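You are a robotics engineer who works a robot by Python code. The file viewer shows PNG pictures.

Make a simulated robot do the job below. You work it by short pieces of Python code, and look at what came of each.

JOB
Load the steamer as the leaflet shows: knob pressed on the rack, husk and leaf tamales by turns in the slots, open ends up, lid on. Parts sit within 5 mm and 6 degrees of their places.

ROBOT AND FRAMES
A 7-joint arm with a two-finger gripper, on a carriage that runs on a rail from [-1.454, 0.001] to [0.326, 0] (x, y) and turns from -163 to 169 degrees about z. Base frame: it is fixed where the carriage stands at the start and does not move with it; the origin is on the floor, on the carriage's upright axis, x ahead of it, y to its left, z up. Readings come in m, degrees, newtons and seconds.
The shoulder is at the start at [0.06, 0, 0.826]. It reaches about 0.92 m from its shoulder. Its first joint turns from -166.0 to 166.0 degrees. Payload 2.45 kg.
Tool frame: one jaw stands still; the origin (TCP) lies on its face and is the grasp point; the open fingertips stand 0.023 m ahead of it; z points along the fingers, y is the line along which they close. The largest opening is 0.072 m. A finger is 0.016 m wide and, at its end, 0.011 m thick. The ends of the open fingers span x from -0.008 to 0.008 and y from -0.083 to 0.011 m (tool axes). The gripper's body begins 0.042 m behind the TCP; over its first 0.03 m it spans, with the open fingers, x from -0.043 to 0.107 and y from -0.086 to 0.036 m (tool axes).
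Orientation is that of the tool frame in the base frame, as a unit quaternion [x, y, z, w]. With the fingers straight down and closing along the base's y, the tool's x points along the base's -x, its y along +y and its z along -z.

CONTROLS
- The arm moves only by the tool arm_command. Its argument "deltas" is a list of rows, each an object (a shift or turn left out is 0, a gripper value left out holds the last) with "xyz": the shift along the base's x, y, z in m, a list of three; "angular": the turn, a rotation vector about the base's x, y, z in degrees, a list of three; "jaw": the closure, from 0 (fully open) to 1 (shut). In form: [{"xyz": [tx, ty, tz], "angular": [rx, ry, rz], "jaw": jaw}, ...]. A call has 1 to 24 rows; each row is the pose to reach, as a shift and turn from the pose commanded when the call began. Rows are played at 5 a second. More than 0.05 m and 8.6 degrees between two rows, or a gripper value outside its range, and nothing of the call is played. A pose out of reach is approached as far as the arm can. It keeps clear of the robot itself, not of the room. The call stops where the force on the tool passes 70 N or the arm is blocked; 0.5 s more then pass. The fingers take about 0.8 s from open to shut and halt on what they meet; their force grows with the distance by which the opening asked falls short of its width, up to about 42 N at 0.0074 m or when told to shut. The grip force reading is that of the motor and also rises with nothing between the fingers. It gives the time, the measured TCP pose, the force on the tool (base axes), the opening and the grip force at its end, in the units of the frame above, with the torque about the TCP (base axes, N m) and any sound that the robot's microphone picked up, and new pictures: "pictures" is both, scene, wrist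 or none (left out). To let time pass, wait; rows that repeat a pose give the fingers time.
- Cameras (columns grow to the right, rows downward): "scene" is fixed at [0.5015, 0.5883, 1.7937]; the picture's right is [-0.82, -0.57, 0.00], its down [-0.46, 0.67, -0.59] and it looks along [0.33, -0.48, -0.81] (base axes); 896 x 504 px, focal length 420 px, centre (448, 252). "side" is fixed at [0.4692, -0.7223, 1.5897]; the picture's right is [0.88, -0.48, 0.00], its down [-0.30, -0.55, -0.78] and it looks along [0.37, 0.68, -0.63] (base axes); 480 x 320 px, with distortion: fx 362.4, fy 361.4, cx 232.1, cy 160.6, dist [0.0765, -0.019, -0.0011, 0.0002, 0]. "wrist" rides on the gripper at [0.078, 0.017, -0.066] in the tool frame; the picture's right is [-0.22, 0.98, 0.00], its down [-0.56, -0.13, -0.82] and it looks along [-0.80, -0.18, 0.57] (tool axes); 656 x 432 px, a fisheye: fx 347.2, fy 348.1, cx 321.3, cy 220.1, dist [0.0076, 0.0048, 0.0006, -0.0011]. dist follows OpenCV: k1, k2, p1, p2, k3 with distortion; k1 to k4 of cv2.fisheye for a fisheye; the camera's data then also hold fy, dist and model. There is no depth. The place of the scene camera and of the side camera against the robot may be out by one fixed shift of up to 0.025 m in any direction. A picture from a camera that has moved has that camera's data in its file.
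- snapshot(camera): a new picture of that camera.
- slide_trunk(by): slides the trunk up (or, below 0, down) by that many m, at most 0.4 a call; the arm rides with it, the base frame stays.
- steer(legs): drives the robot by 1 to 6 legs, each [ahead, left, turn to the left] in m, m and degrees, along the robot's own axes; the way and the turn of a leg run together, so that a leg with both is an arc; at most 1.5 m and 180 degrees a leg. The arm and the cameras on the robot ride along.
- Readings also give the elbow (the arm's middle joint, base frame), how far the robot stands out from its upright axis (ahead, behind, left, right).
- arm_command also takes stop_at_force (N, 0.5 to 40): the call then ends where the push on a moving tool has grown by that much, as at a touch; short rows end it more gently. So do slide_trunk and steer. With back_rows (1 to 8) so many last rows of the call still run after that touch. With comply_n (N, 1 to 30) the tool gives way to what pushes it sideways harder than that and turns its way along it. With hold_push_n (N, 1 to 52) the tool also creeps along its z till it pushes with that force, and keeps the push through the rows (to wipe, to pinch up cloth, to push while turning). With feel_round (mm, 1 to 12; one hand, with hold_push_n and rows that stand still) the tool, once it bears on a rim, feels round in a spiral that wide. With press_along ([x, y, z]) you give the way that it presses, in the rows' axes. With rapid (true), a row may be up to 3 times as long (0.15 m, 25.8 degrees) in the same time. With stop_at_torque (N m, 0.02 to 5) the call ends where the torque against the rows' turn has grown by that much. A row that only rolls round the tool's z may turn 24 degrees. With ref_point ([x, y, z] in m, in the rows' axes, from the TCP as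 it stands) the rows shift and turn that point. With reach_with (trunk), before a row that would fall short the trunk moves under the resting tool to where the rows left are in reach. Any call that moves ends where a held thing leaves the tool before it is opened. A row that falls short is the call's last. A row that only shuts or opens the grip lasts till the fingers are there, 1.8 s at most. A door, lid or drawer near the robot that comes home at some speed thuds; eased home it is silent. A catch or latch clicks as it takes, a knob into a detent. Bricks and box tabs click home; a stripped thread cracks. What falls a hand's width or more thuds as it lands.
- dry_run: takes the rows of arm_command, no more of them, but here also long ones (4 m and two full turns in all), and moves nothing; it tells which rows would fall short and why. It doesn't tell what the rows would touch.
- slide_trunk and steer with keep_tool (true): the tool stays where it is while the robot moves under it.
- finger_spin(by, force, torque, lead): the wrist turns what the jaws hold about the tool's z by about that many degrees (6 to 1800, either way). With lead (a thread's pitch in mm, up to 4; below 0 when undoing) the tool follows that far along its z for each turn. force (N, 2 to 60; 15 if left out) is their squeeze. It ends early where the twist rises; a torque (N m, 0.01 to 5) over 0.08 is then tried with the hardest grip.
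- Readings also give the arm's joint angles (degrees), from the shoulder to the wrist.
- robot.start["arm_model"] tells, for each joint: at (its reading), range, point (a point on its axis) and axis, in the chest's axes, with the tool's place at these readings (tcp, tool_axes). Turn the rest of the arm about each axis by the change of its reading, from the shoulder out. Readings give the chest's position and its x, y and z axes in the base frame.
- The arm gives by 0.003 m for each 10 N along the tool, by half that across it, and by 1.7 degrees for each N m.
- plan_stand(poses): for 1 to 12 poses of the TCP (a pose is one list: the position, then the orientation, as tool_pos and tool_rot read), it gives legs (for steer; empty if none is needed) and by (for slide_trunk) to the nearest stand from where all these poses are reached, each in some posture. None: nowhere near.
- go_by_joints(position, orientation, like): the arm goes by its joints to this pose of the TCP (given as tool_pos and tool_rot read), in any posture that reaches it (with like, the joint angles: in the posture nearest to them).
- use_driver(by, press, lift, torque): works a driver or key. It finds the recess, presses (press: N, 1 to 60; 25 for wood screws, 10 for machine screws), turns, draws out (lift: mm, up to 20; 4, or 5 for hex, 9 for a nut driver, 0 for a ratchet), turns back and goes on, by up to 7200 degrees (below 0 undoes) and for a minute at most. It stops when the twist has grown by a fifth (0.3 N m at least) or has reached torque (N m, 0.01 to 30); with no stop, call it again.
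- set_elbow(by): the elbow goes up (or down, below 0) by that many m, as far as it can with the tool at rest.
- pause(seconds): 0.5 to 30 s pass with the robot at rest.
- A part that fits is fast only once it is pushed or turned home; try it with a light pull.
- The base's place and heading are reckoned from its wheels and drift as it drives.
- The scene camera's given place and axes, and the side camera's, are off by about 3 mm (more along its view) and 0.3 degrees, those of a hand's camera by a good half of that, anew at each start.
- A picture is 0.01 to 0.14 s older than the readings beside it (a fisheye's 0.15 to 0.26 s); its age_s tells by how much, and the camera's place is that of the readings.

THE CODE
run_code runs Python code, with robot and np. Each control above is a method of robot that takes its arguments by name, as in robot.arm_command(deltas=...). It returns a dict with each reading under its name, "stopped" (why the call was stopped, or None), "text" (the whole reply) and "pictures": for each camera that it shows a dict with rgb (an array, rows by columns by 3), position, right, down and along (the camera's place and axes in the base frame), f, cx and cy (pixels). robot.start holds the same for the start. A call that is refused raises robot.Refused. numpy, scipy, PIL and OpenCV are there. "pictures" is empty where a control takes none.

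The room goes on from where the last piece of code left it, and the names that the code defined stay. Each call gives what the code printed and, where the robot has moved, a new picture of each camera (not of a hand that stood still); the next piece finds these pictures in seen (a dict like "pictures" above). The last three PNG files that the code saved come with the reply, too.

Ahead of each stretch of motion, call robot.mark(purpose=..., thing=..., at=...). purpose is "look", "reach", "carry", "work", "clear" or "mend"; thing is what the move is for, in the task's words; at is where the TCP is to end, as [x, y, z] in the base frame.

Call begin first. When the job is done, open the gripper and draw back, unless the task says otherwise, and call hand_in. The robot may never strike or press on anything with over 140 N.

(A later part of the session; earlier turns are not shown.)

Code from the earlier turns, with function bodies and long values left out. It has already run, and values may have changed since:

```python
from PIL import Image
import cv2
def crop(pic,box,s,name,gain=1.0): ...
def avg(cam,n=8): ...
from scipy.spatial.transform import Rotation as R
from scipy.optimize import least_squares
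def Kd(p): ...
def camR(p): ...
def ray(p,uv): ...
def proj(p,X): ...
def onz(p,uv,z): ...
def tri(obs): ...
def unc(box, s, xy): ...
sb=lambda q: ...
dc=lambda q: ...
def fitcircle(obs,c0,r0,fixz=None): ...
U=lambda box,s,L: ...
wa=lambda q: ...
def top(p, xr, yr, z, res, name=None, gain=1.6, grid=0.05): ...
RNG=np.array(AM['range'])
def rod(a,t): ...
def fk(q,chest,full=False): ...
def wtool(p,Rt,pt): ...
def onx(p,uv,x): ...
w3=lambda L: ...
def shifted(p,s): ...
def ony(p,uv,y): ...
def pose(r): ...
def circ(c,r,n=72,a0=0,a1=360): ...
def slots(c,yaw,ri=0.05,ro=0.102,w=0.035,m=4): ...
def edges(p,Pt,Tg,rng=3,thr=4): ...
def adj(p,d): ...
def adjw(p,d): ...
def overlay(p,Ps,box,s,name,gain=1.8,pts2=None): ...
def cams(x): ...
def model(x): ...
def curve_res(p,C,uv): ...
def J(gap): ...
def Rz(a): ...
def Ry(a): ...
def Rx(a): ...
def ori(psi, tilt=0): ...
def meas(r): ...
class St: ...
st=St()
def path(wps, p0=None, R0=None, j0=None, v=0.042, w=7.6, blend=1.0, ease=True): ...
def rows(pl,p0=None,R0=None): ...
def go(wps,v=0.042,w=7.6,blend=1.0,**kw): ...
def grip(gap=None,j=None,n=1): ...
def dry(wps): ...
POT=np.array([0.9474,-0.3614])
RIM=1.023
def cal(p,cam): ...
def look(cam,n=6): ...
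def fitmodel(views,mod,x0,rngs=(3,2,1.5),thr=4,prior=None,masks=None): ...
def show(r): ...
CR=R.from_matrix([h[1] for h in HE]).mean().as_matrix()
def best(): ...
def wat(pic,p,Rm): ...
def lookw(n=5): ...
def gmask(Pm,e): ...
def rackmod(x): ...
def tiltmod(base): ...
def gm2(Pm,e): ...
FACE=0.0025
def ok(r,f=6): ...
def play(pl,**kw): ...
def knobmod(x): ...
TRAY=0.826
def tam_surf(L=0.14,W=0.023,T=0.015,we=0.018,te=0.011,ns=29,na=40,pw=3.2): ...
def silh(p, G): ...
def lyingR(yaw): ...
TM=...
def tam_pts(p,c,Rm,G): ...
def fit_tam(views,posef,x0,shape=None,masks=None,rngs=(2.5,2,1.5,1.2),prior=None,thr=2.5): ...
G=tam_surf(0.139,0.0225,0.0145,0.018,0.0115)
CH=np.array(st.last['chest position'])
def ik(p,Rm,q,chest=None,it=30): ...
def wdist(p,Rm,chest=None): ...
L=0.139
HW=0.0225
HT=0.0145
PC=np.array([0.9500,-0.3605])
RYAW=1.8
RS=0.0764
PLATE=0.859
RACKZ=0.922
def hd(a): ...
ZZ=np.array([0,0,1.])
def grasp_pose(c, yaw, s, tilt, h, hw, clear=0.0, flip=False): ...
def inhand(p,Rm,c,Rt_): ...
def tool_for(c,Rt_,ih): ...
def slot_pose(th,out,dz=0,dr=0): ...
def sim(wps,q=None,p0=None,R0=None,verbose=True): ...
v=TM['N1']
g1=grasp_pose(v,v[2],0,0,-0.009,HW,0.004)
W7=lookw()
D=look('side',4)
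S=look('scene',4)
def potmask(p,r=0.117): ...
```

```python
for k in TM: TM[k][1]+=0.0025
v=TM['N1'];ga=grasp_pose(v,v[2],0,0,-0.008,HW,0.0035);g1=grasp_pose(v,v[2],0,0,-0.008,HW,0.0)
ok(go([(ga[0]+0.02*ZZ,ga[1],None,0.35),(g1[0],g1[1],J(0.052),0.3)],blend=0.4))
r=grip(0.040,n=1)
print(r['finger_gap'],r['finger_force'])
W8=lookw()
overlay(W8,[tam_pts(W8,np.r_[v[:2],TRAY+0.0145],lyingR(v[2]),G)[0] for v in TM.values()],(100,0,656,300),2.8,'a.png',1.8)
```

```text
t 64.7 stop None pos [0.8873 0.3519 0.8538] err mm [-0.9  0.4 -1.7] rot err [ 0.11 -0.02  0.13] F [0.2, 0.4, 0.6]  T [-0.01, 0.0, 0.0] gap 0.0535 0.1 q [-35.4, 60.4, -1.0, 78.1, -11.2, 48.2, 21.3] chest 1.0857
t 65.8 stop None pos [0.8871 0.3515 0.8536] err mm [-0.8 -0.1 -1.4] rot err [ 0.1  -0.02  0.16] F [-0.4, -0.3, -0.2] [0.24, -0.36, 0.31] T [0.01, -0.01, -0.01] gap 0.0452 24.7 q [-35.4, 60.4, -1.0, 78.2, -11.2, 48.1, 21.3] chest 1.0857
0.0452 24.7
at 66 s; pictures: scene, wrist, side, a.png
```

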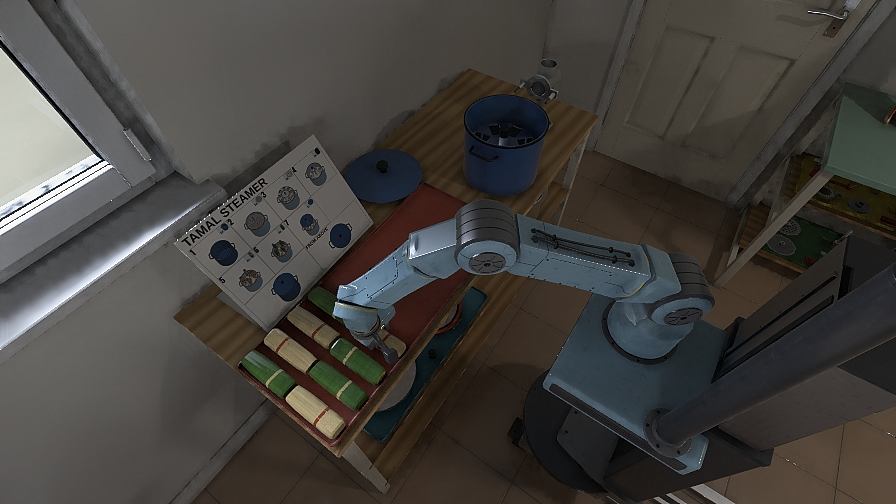

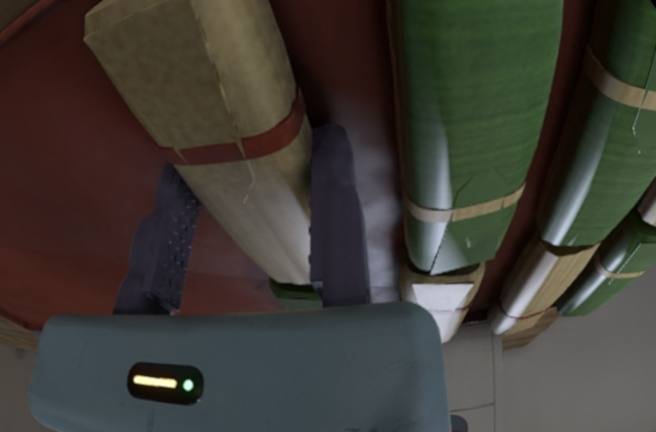

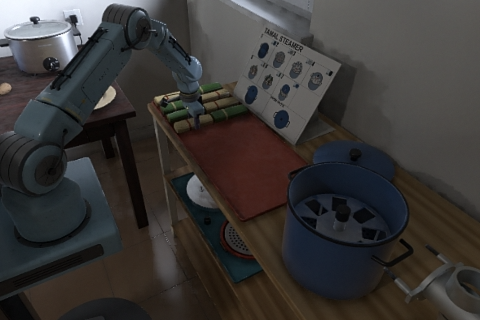

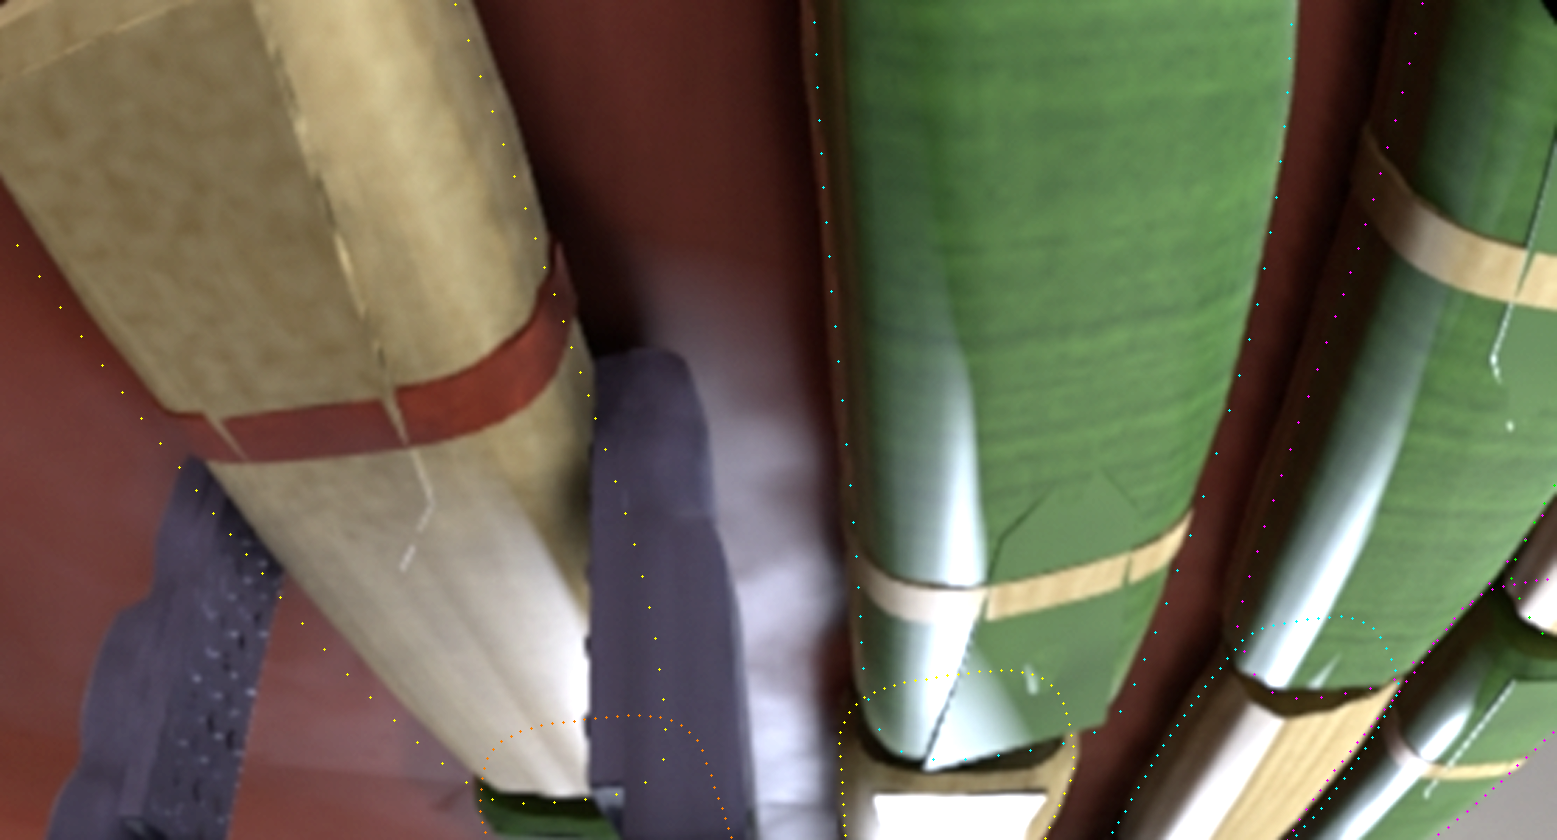

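```python
HW=0.0228
def lst(p): return [round(float(a),4) for a in p]
def relay(thing,s1,t1,lay,yaw,alpha=30,a=0.026,h=0.0,lift=0.045,flip=False):
    z1=best()[0][2]
    gb=grasp_pose(lay,yaw,s1,t1,-0.008,HW,flip=flip);pb=np.r_[gb[0][:2],z1+0.0008]
    robot.mark(purpose="carry",thing=thing,at=lst(pb))
    d=pb-st.p;d[2]=0;d/=np.linalg.norm(d)
    r=go([(st.p+lift*ZZ,None,None,0.55),(pb+(lift+0.005)*ZZ-0.02*d,gb[1],None),(pb+0.008*ZZ,None,None,0.6),(pb,None,None,0.2)],blend=0.7)
    ok(r,10)
    return r
def regrip_go(thing,s1,t1,lay,yaw,alpha=30,a=0.026,h=0.0):
    g2=grasp_pose(lay,yaw,L/2-a,90-alpha,h,HW,0.0)
    robot.mark(purpose="reach",thing=thing,at=lst(g2[0]))
    grip(0.058)
    wp=[]
    for f,hh,cl in[(0.06,-0.004,0.004),(0.5,0.003,0.006),(0.9,h+0.002,0.003)]:
        g=grasp_pose(lay,yaw,s1+(L/2-a-s1)*f,t1+(90-alpha-t1)*f,hh,HW,cl);wp.append((g[0],g[1],None))
    wp.append((g2[0],g2[1],J(0.054),0.7))
    return ok(go(wp,blend=0.5))
lay=(0.93,0.15);yaw=-70
relay("husk tamale",0,0,lay,yaw)
regrip_go("husk tamale",0,0,lay,yaw,h=0.001)
W9=lookw();D=look('side',6);S=look('scene',6)
c=np.r_[lay,TRAY+HT]
def boxat(p,X,m=12):
    q=proj(p,X);h,w=p['rgb'].shape[:2];return (max(0,int(q[:,0].min()-m)),max(0,int(q[:,1].min()-m)),min(w,int(q[:,0].max()+m)),min(h,int(q[:,1].max()+m)))
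overlay(W9,[tam_pts(W9,c,lyingR(yaw),G)[0]],(60,0,460,300),3,'a.png',1.8)
for p,n in((S,'b.png'),(D,'c.png')):
    X=tam_pts(p,c,lyingR(yaw),G)[0];overlay(p,[X],boxat(p,np.vstack([X,st.p-0.2*st.R[:,2]]),28),7,n,2)
```

```text
t 69.3 stop None pos [0.9539 0.1587 0.8542] err mm [ 0.1  0.  -0.7] rot err [-0.05  0.04  0.25] F [-0.3, 1.2, -1.0]  T [-0.01, -0.01, 0.02] gap 0.0452 24.5 q [-25.1, 59.1, -16.1, 84.3, 9.8, 46.2, 57.2] chest 1.0857
t 69.9 stop None pos [0.9538 0.1587 0.8544] err mm [ 0.   0.  -0.3] rot err [-0.05  0.04  0.25] F [0.4, -0.4, 0.1] [0.25, 0.22, -0.64] T [0.05, 0.0, 0.0] gap 0.058 0.1 q [-25.1, 59.1, -16.1, 84.3, 9.8, 46.2, 57.2] chest 1.0857
t 72.2 stop None pos [0.9748 0.0994 0.8525] err mm [-0.6  0.3 -0.5] rot err [-0.07 -0.17  0.09] F [-0.9, 0.1, -0.1]  T [0.01, -0.03, 0.02] gap 0.0553 0.0 q [11.5, 75.5, 15.3, 63.0, 12.1, 91.0, 17.4] chest 1.0857
at 72 s; pictures: scene, wrist, side, a.png, b.png, c.png
```

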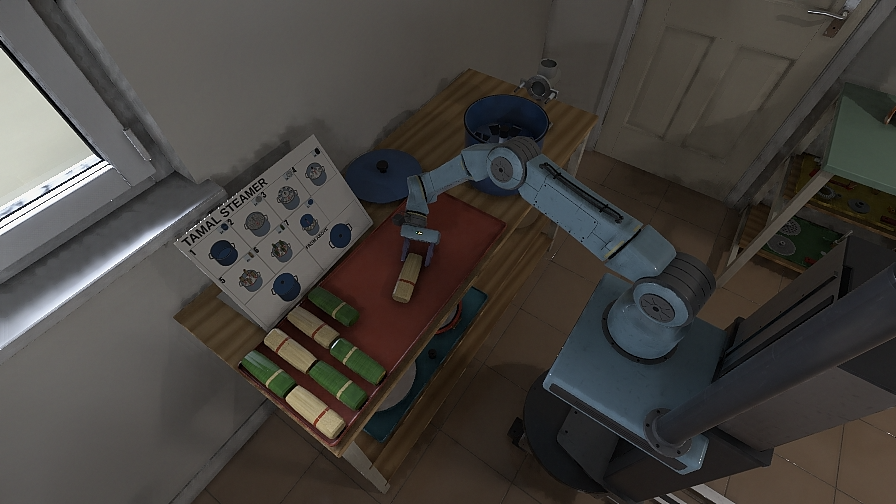

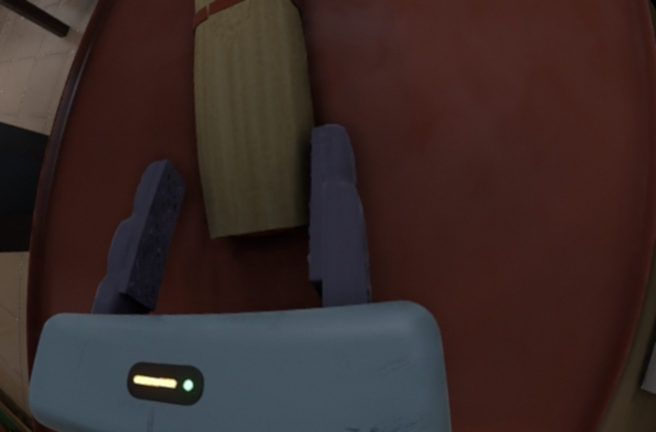

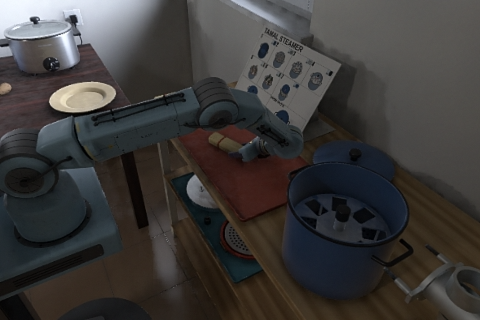

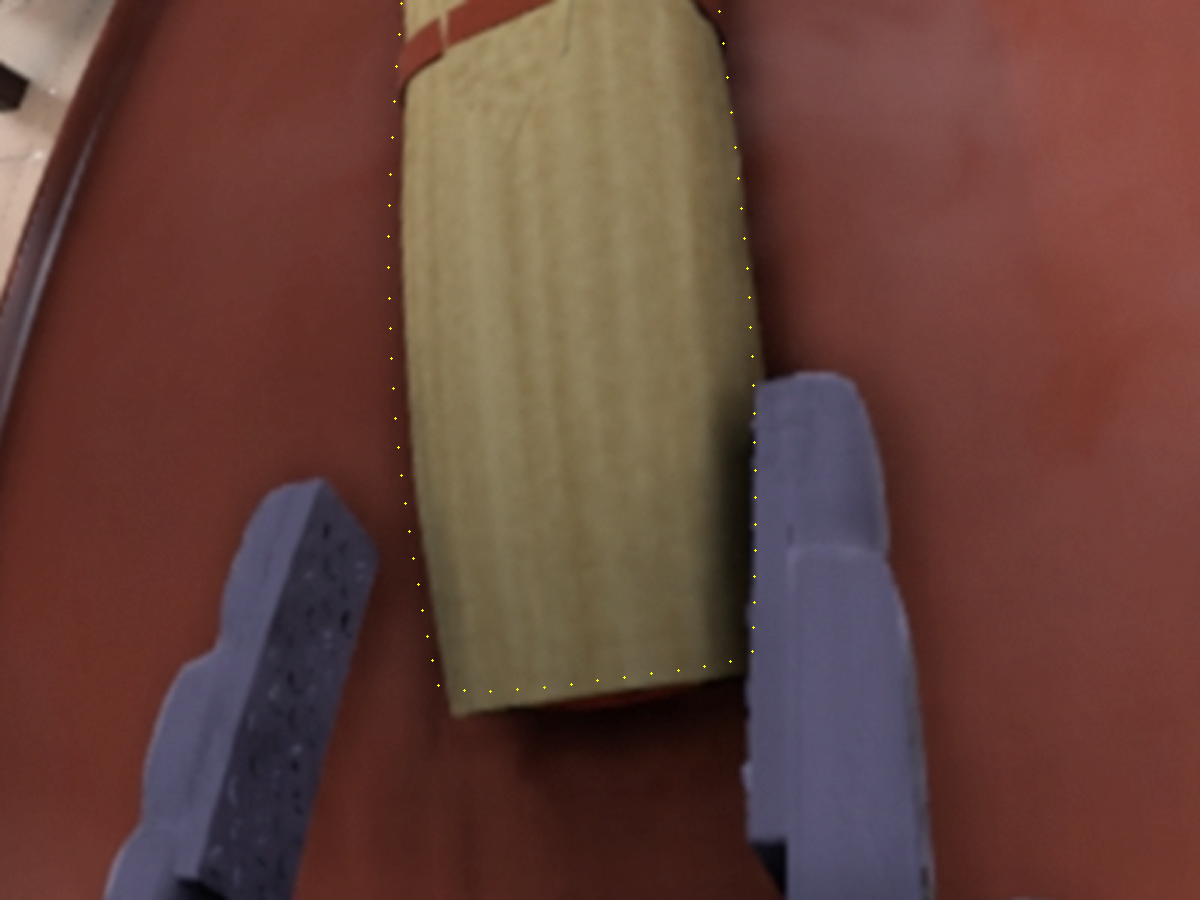

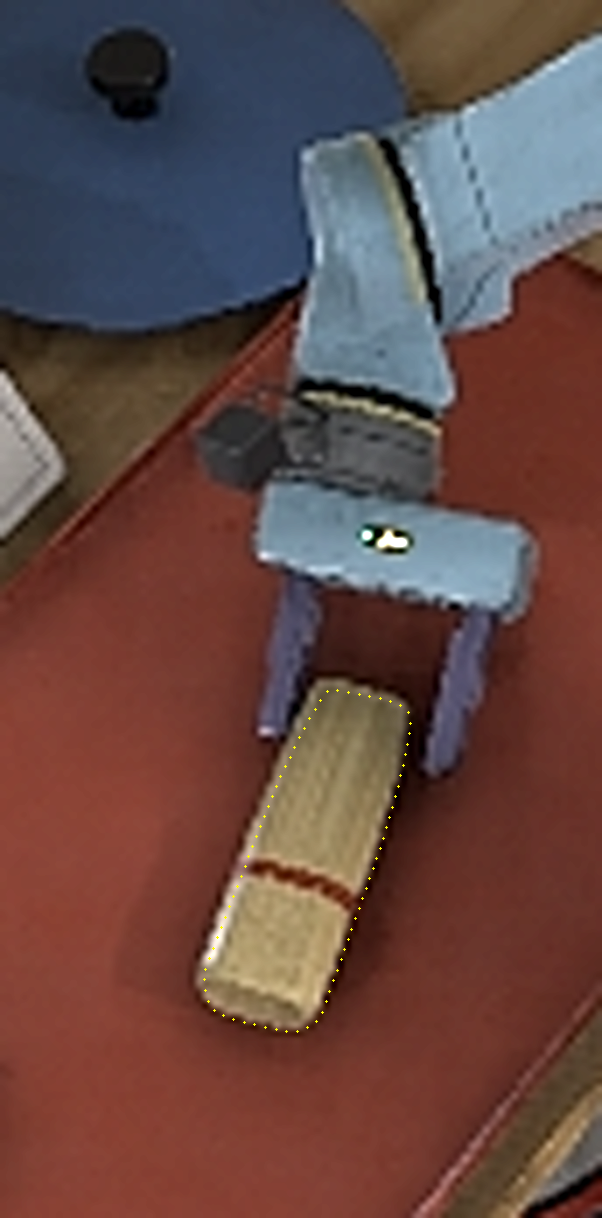

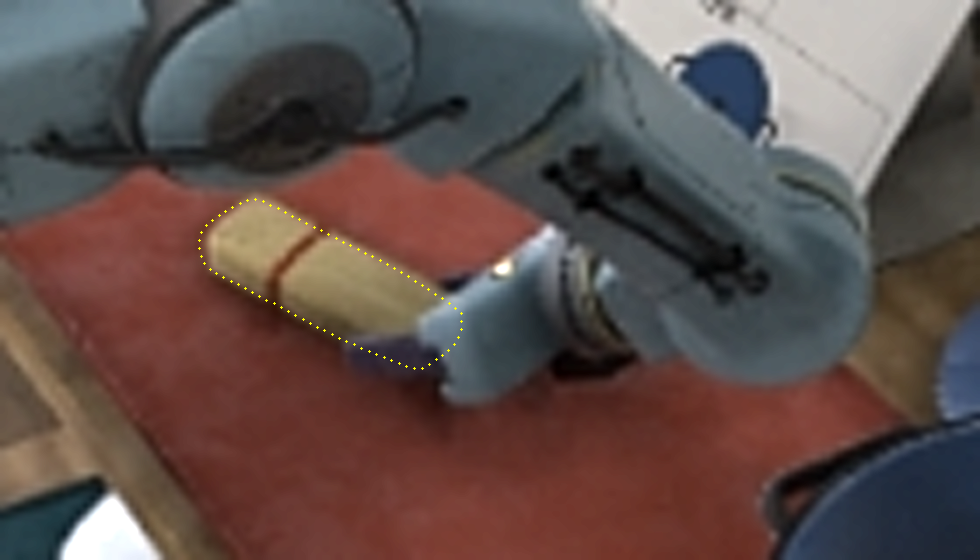

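```python
def fmask(Pm,e): return ~(((e[:,0]>303)&(e[:,0]<378)&(e[:,1]>118))|((e[:,0]<215)&(e[:,1]>148))|(e[:,1]>295))
def shp(y): return tam_surf(y[3],y[4],y[5],y[6],y[7],pw=y[8]*100)
Ssh=shifted(S,[0,0.002,0])
xs=fit_tam([W9,Ssh],lambda y:(np.r_[y[:2],TRAY+y[5]],lyingR(np.degrees(y[2]))),np.r_[lay,np.radians(yaw),0.14,0.0225,0.0145,0.018,0.0115,0.032],shape=shp,masks=[lambda Pm,e:~((e[:,0]>303)&(e[:,1]>118)),None],prior=np.array([1,1,1,.004,.001,.001,.002,.002,.006]));print(xs)
def raise_wps(c,yaw,ih,hs=((12,0.003),(30,0.012),(55,0.05),(80,0.13)),drift=np.zeros(3)):
    R0=lyingR(yaw);piv=c-L/2*hd(yaw)-HT*ZZ;ax=np.cross(hd(yaw),ZZ);out=[]
    for ph,h in hs:
        M=rod(ax,np.radians(ph));p,Rm=tool_for(piv+M@(c-piv)+h*ZZ+drift*(ph/80)**2,M@R0,ih);out.append((p,Rm,None,0.8))
    return out
r=grip(0.0355)
assert 0.038<r['finger_gap']<0.047
c=np.r_[xs[0][:2],TRAY+HT];ih=inhand(st.p,st.R,c,lyingR(yaw));ih[0][1]=-(r['finger_gap']/2+FACE);c=st.p+st.R@ih[0];print(ih[0])
fin=tool_for(*slot_pose(90,True,0),ih);hov=tool_for(*slot_pose(90,True,0.185),ih)
wp=raise_wps(c,yaw,ih,drift=np.array([0.02,-0.14,0]))+[(np.array([0.965,-0.08,1.185]),ori(45,-30),None,0.9),(hov[0]+[0,0.03,0.008],hov[1],None,0.9),(hov[0],hov[1],None,0.6)]
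sim(wp);r=dry(wp)
robot.mark(purpose="carry",thing="husk tamale",at=lst(fin[0]))
if 'every row' in r['text']: go(wp)
W10=lookw();D=look('side',5);S=look('scene',5)
def show_held(ih,W_,S,D):
    p,Rm=best();c=p+Rm@ih[0];Rt_=Rm@ih[1]
    overlay(W_,[tam_pts(W_,c,Rt_,G)[0],rackmod(np.r_[PC,RACKZ,np.radians(RYAW)])[0]],(60,0,560,300),2.6,'a.png',2.2)
    ims=[]
    for q in(S,D):
        X=tam_pts(q,c,Rt_,G)[0];u=proj(q,c)[0].astype(int);ims.append(overlay(q,[X],(u[0]-45,max(0,u[1]-55),u[0]+45,max(0,u[1]-55)+100),7,None,2.2))
    Image.fromarray(np.hstack(ims)).save('b.png')
show_held(ih,W10,S,D)
```

```text
(array([ 0.9318,  0.1501, -1.2007,  0.1417,  0.021 ,  0.0159,  0.0194,  0.0111,  0.0326]), 0.25, [44, 72])
t 73.3 stop None pos [0.9747 0.0998 0.8527] err mm [-0.6  0.6 -0.2] rot err [-0.07 -0.17  0.09] F [-0.6, 0.6, 0.1] [-0.26, -0.53, -0.14] T [0.02, -0.04, 0.02] gap 0.0415 33.2 q [11.5, 75.5, 15.3, 63.0, 12.1, 91.0, 17.4] chest 1.0857
[ 0.0206 -0.0232  0.0603]
[0.973 0.104 0.883] q [ 9 67 12 71 12 80 25] step 5 err 0.0000 wd 0.642
[0.967 0.109 0.927] q [ 2 56  7 78  8 69 37] step 5 err 0.0000 wd 0.616
[0.958 0.107 1.   ] q [-10  44  -2  84  -9  62  57] step 5 err 0.0000 wd 0.595
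[0.949 0.087 1.091] q [-22  36 -11  85 -35  68  73] step 7 err 0.0000 wd 0.591
[ 0.965 -0.08   1.185] q [ -5  25  -9  89 -36  53  41] step 8 err 0.0000 wd 0.579
[ 0.935 -0.231  1.184] q [ 35  25  11  89   2  47 -48] step 15 err 0.0000 wd 0.578
[ 0.935 -0.261  1.176] q [ 37  28  11  86   2  48 -52] step 4 err 0.0000 wd 0.587
every row is in reach
t 80.0 stop None pos [ 0.9348 -0.2611  1.1773] err mm [0.2 0.1 1.2] rot err [-0.13 -0.11  0.11] F [-1.0, -0.6, -1.0]  T [0.05, -0.01, -0.01] gap 0.0415 32.7 q [36.5, 27.5, 10.0, 86.5, 3.0, 47.8, -52.6] chest 1.0857
at 80 s; pictures: scene, wrist, side, a.png, b.png
```

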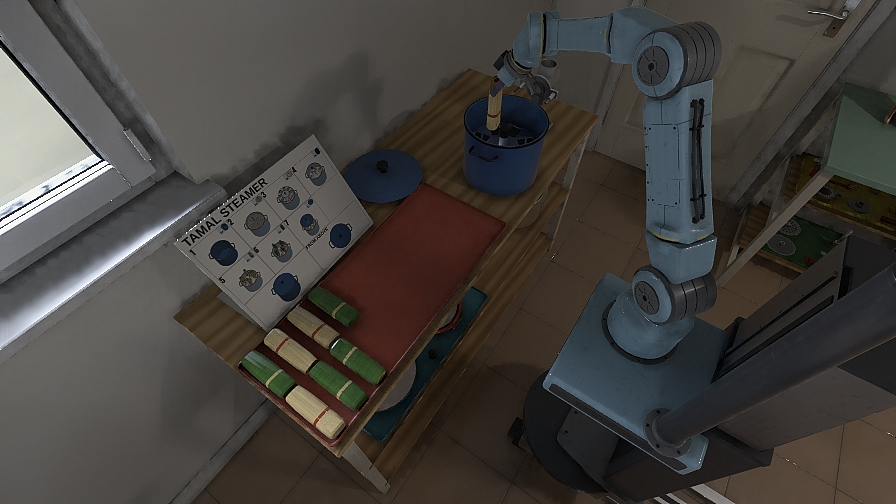

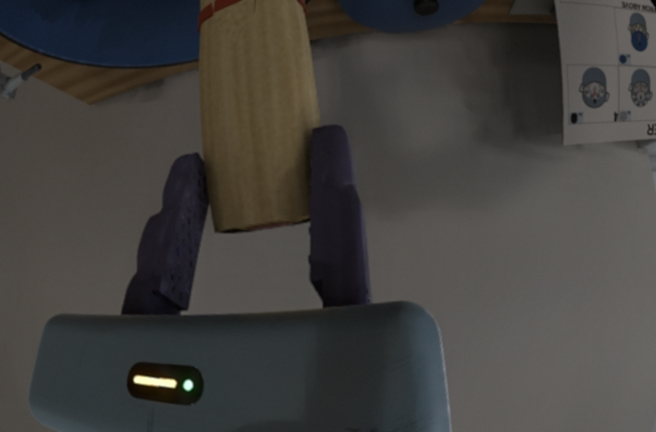

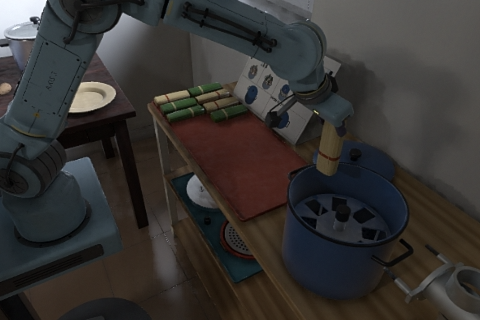

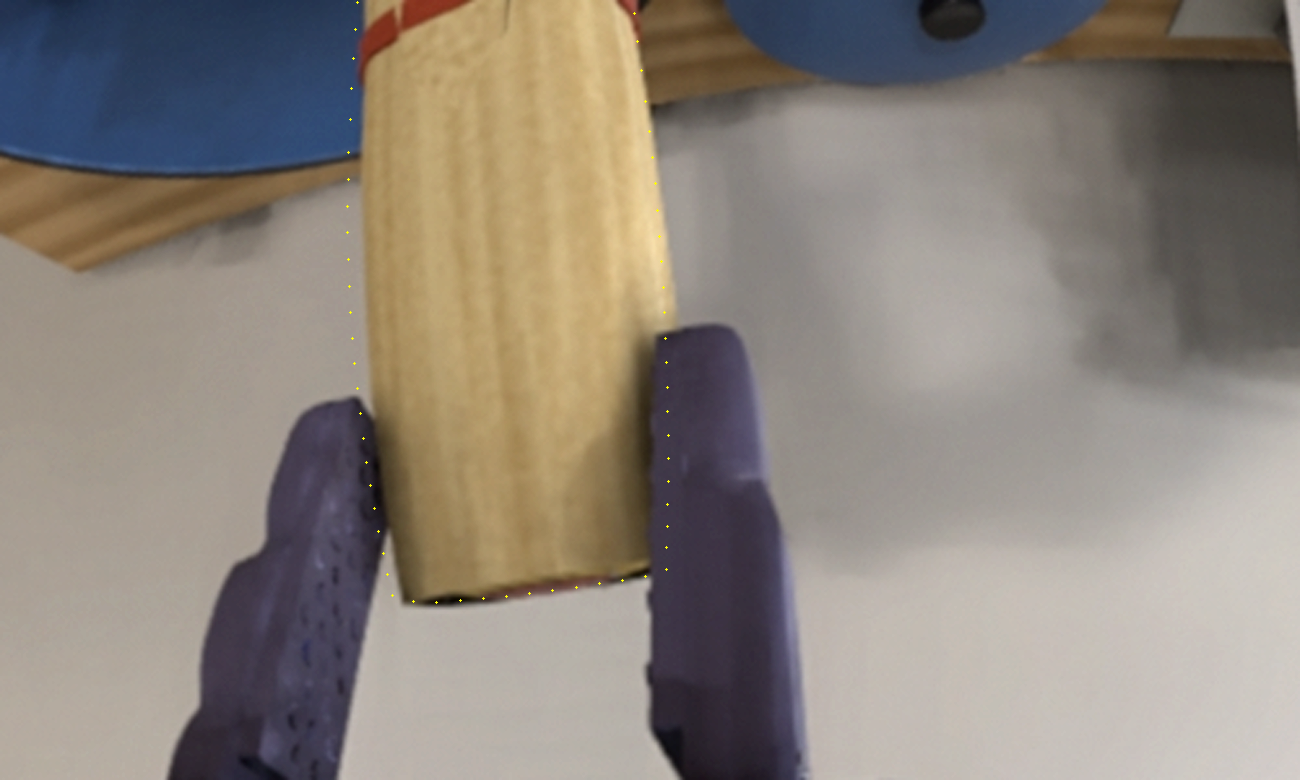

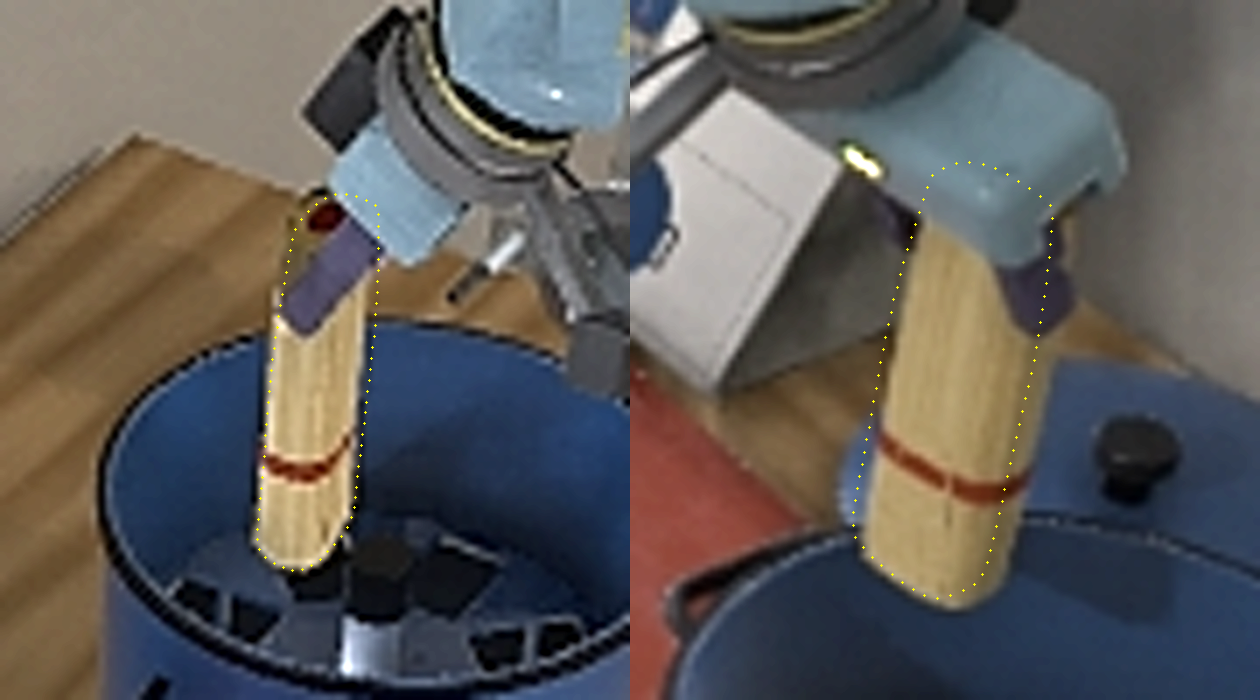

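```python
G=tam_surf(0.140,0.0222,0.0148,0.018,0.0115);L=0.140
def nomask(q,c,Rt_):
    hull=cv2.convexHull(proj(q,tam_pts(q,c,Rt_,G)[0]).astype(np.float32))
    return lambda Pm,e:potmask(q)(Pm,e)&np.array([cv2.pointPolygonTest(hull,(float(u[0]),float(u[1])),True)<-3 for u in e])
p,Rm=best();c=p+Rm@ih[0];Rt_=Rm@ih[1]
xf=fitmodel([S,D],rackmod,[0.949,-0.362,0.923,0.032],rngs=(2,1.5,1),masks=[nomask(S,c,Rt_),nomask(D,c,Rt_)],thr=2);print(xf);RF=xf[0]
def fit_held(ih,S,D,off=np.zeros(3),W_=None):
    p,Rm=best();c=p+Rm@ih[0];Rt_=Rm@ih[1];piv=c+Rt_[:,2]*(L/2-0.022)
    def pf(y):
        M=R.from_rotvec(y[3:6]).as_matrix();return piv+y[:3]+M@(c-piv),M@Rt_
    m=lambda Pm,e:(Pm-c)@Rt_[:,2]<0.025
    vs=[shifted(S,off),shifted(D,off)];ms=[m,m]
    if W_ is not None: vs.append(W_);ms.append(fmask)
    x,md,n=fit_tam(vs,pf,np.zeros(6),masks=ms,rngs=(3,2,1.5,1.2),prior=np.array([.003,.003,.003,.04,.06,.03])*2)
    c2,R2=pf(x);print('fit',np.round(x[:3]*1000,1),np.round(np.degrees(x[3:]),1),md,n,'bottom',c2-R2[:,2]*L/2,'pred',c-Rt_[:,2]*L/2)
    return inhand(p,Rm,c2,R2)
ih2=fit_held(ih,S,D)
print('slot in fixed frame',RF[:2]+RS*hd(90+np.degrees(RF[3]))[:2])
show_held(ih2,W10,S,D)
im=[overlay(q,[rackmod(RF)[0]],b,s,None,3) for q,b,s in((S,(460,90,560,160),9),(D,(285,155,415,260),6))];Image.fromarray(np.hstack(im)).save('c.png')
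```

```text
(array([ 0.9504, -0.3628,  0.9237,  0.0352]), 0.24, [45, 96])
fit [ 4.4 -1.6 -3.4] [-1.2  0.9  7.3] 0.2 [51, 48] bottom [ 0.9509 -0.2885  1.041 ] pred [ 0.948  -0.2843  1.0444]
slot in fixed frame [ 0.9477 -0.2865]
at 80 s; pictures: a.png, b.png, c.png
```

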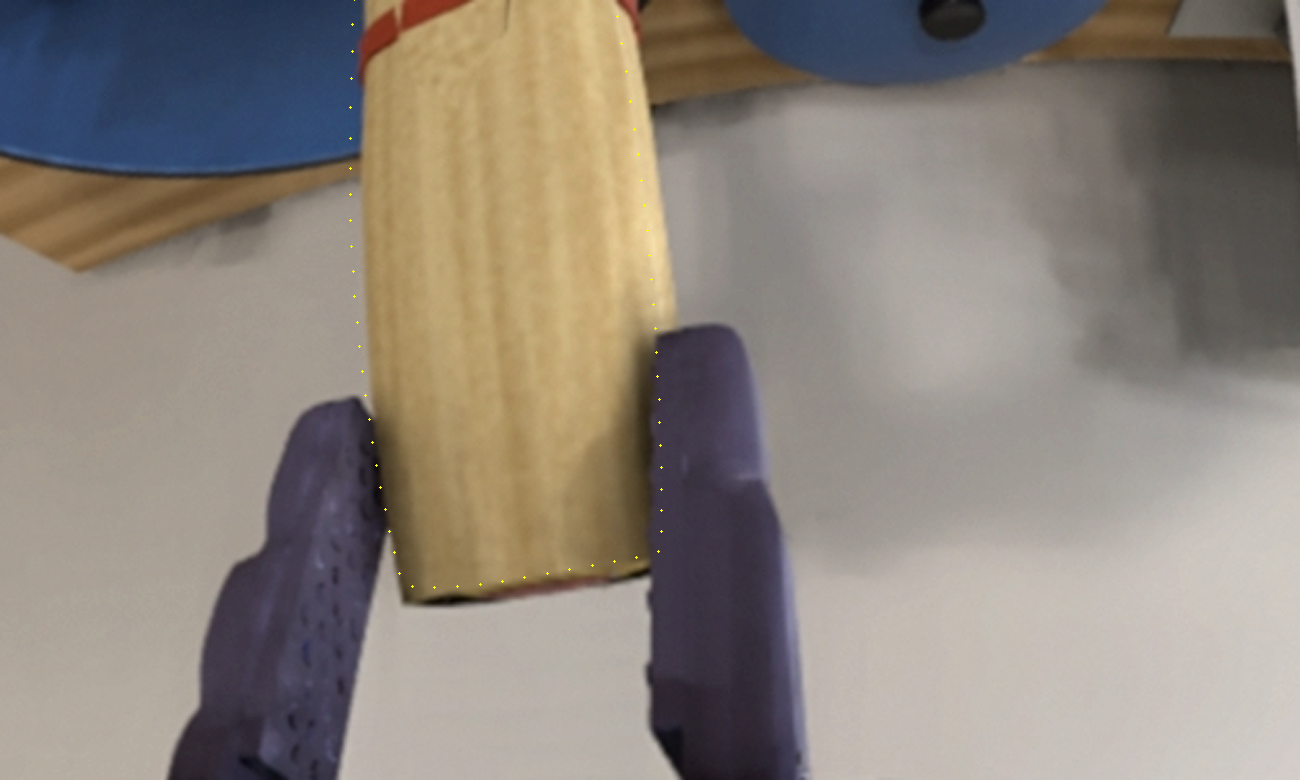

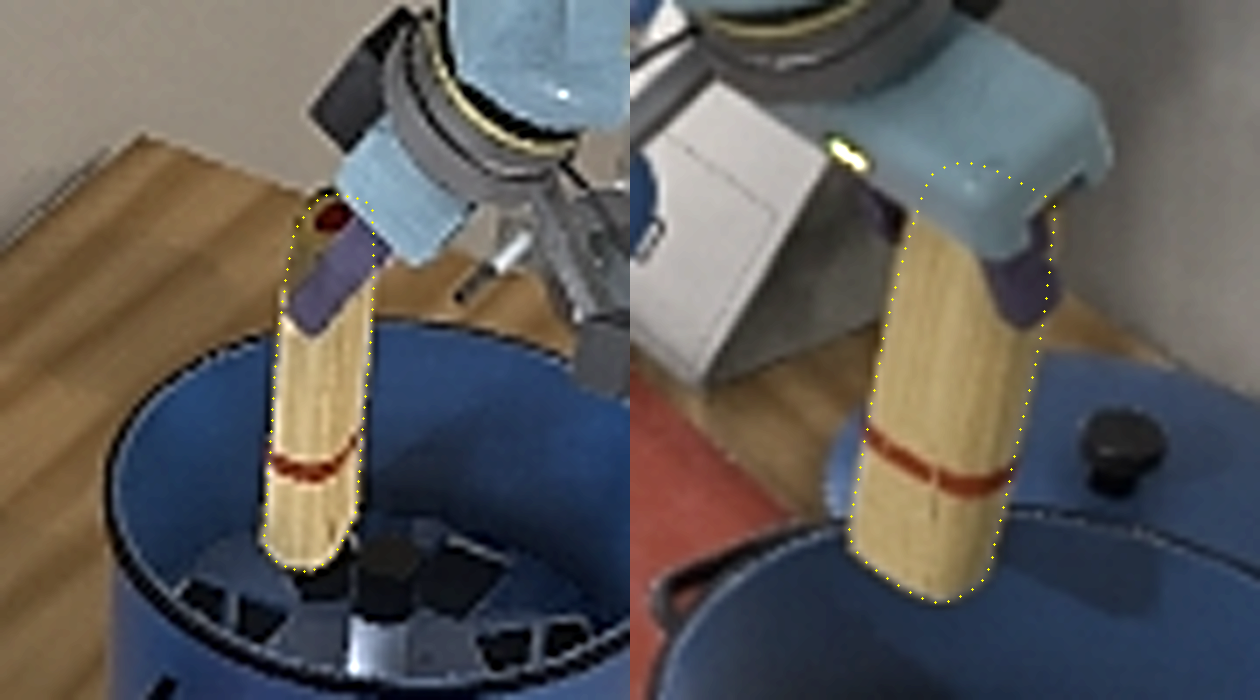

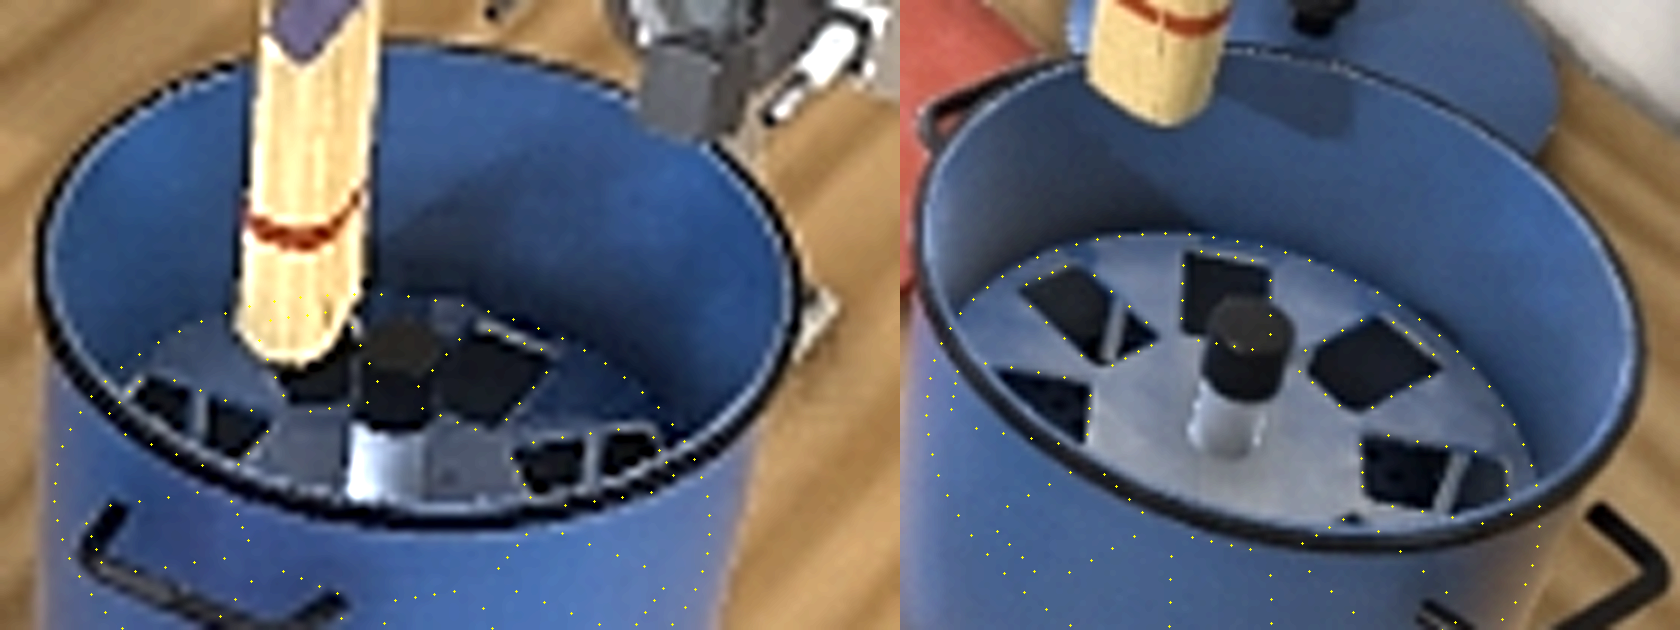

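```python
def fit_held(ih,S,D,off=np.zeros(3),views=None,rot=(.02,.04,.01)):
    p,Rm=best();c=p+Rm@ih[0];Rt_=Rm@ih[1];piv=c+Rt_[:,2]*(L/2-0.022)
    def pf(y):
        M=R.from_rotvec(Rt_@np.r_[y[3:5],0]).as_matrix();return piv+y[:3]+M@(c-piv),M@Rt_
    vs=[shifted(q,off) for q in(views or [S,D])];ms=[(lambda Pm,e,q=q:((Pm-c)@Rt_[:,2]<0.025)&potmask(q,0.115)(Pm,e)) for q in vs]
    x,md,n=fit_tam(vs,pf,np.zeros(5),masks=ms,rngs=(3,2,1.5,1.2),prior=np.array([.004,.004,.004,rot[0],rot[1]]))
    c2,R2=pf(x);print('fit',np.round(x[:3]*1000,1),'own axes',np.round(Rt_.T@x[:3]*1000,1),np.round(np.degrees(x[3:]),1),md,n,'bottom',c2-R2[:,2]*L/2,'pred',c-Rt_[:,2]*L/2)
    return inhand(p,Rm,c2,R2)
RYAW=1.95;PLATE=0.859
OFF=np.r_[PC-RF[:2],0.0];print(OFF)
ih2=fit_held(ih,S,D,OFF)
# gripper hull points for clearance tests
def boxpts(x,y,z,d=0.003):
    g=np.array(np.meshgrid(*[np.linspace(a,b,int((b-a)/d)+2) for a,b in(x,y,z)])).reshape(3,-1).T
    k=sum(np.isclose(g[:,i],a)|np.isclose(g[:,i],b) for i,(a,b) in enumerate((x,y,z)))>0;return g[k]
GP={'body':boxpts((-.02,.02),(-.085,.025),(-.078,-.042)),'block':boxpts((-.043,-.02),(-.018,.018),(-.085,-.048)),
    'cam':boxpts((-.0135,.0135),(-.0135,.0135),(-.023,0.002))@CR.T+[0.078,0.017,-0.066],'fixed':boxpts((-.008,.008),(-.001,.012),(-.042,.023)),
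    'arm':np.vstack([boxpts((-.006,.006),(-.006,.006),(-.006,.006),0.006)+np.array([0.03,0.007,-0.088])*(1-f)+np.array([0.08,0.017,-0.07])*f for f in np.linspace(0,1,12)])}
def clearance(p,Rm,gap=0.05):
    o={};g=dict(GP);g['moving']=boxpts((-.008,.008),(-gap-.012,-gap),(-.042,.023))
    for k,X in g.items():
        X=X@Rm.T+p;r_=np.hypot(X[:,0]-POT[0]-OFF[0],X[:,1]-POT[1]-OFF[1]);o[k]=round(float((np.hypot(r_-0.1225,np.maximum(X[:,2]-1.02,0))-0.004).min())*1000,1)
    return o
for dz in(0.012,0.008,0.004,0): f=tool_for(*slot_pose(90,True,dz),ih2);print(dz,f[0],clearance(*f))
a=tool_for(*slot_pose(90,True,0.15),ih2);b=tool_for(*slot_pose(90,True,0.075),ih2)
ok(go([(a[0],a[1],None,0.6),(b[0],b[1],None,0.6)],blend=0.6))
D=look('side',5);S=look('scene',5)
ih3=fit_held(ih2,S,D,OFF)
def show_pot(ih,S,D,name='c.png'):
    p,Rm=best();im=[]
    for q,b,s in((S,(455,70,565,170),7.8),(D,(280,135,420,265),6)):
        q2=shifted(q,OFF);X=[rackmod(RF)[0]+OFF]
        if ih is not None: X.append(tam_pts(q2,p+Rm@ih[0],Rm@ih[1],G)[0])
        im.append(overlay(q2,X,b,s,None,2.6))
    Image.fromarray(np.hstack(im)).save(name)
show_pot(ih3,S,D);print(slot_pose(90,True)[0])
```

```text
[-0.0004  0.0023  0.    ]
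fit [ 3.6 -0.2 -3.4] own axes [-3.6  0.3 -3.4] [ 0.5 -0.6] 0.44 [51, 49] bottom [ 0.9505 -0.2856  1.041 ] pred [ 0.948  -0.2843  1.0444]
0.012 [ 0.9305 -0.2613  1.007 ] {'body': 9.1, 'block': 34.9, 'cam': 26.6, 'fixed': 4.2, 'arm': 24.3, 'moving': 58.0}
0.008 [ 0.9305 -0.2613  1.003 ] {'body': 5.1, 'block': 31.0, 'cam': 26.1, 'fixed': 3.7, 'arm': 21.8, 'moving': 56.9}
0.004 [ 0.9305 -0.2613  0.999 ] {'body': 1.1, 'block': 27.0, 'cam': 25.5, 'fixed': 3.0, 'arm': 19.5, 'moving': 56.1}
0 [ 0.9305 -0.2613  0.995 ] {'body': -2.9, 'block': 23.1, 'cam': 25.0, 'fixed': 2.3, 'arm': 17.1, 'moving': 55.5}
t 81.6 stop None pos [ 0.931  -0.2612  1.0691] err mm [ 0.5  0.1 -0.9] rot err [ 0.01 -0.32  0.01] F [-0.2, 0.0, -1.9]  T [0.01, 0.04, -0.01] gap 0.0415 33.3 q [40.1, 34.0, 14.4, 96.6, 12.0, 29.1, -55.0] chest 1.0857
fit [ 0.4 -0.5  0.2] own axes [-0.4  0.6  0.2] [ 0.5 -1. ] 0.48 [14, 44] bottom [ 0.9469 -0.2856  0.9337] pred [ 0.9485 -0.284   0.9335]
[ 0.9474 -0.2841  0.929 ]
at 82 s; pictures: scene, wrist, side, c.png
```

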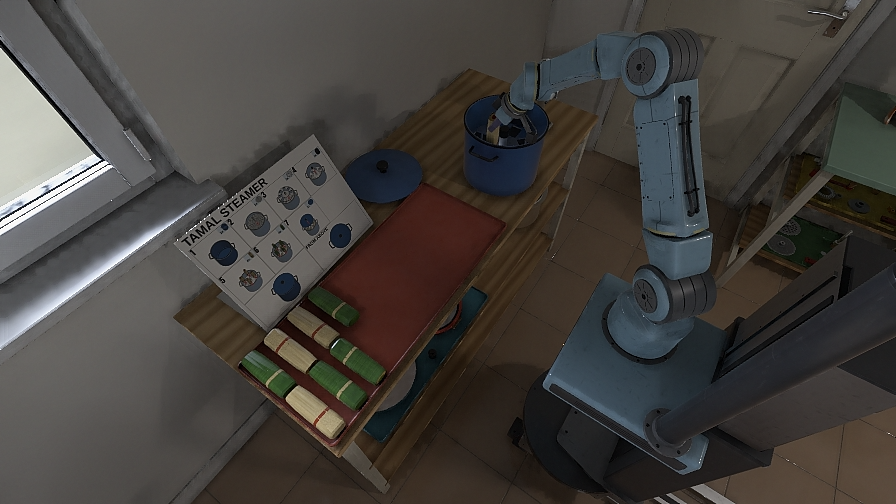

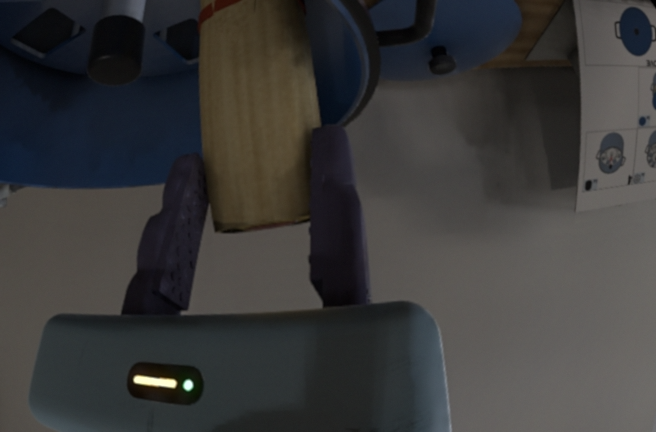

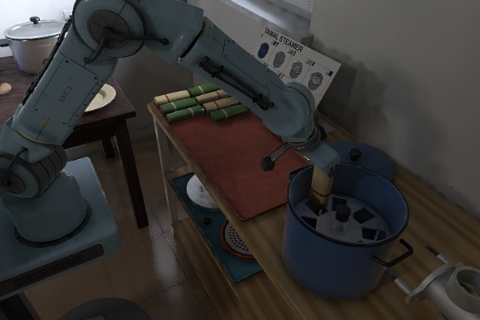

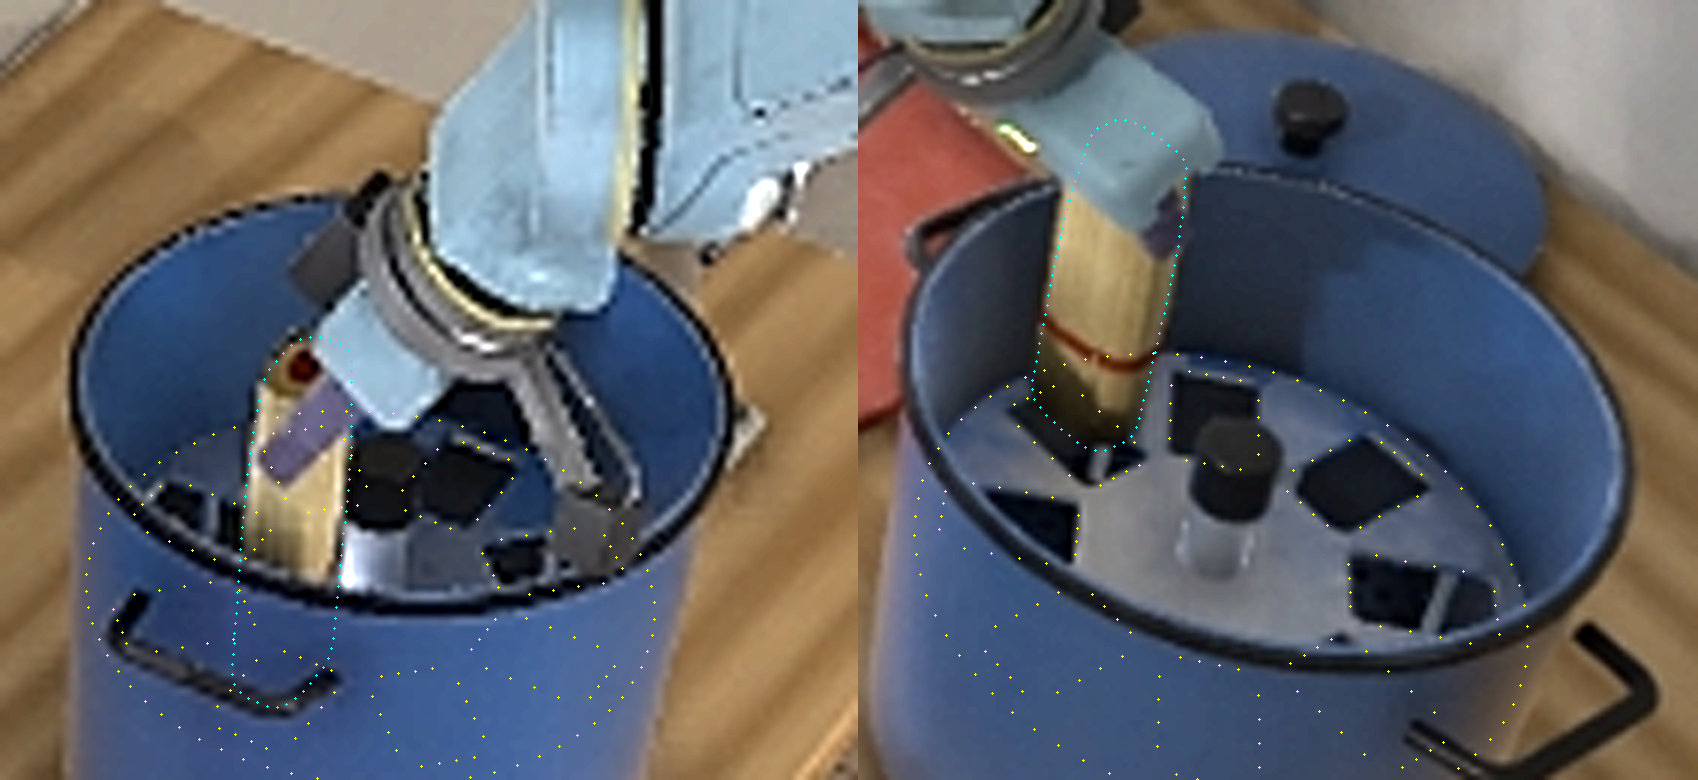

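```python
def insert(th,out,ih,dz,f=3.5):
    p,Rm=tool_for(*slot_pose(th,out,dz),ih);z0=st.p[2];n=int(np.ceil((z0-p[2])/0.005))
    return play([(np.r_[p[:2],z],Rm,st.jaw) for z in np.linspace(z0,p[2],n+1)[1:]],stop_at_force=f)
r=insert(90,True,ih2,0.005)
```

```text
t 84.7 stop None pos [ 0.9308 -0.2621  0.9997] err mm [ 0.3 -0.8 -0.2] rot err [ 0.04 -0.28  0.06] F [-0.7, -0.3, -1.8]  T [0.01, 0.02, 0.0] gap 0.0415 33.0 q [42.4, 40.5, 17.7, 99.9, 15.3, 18.5, -56.0] chest 1.0857
at 85 s; pictures: scene, wrist, side
```

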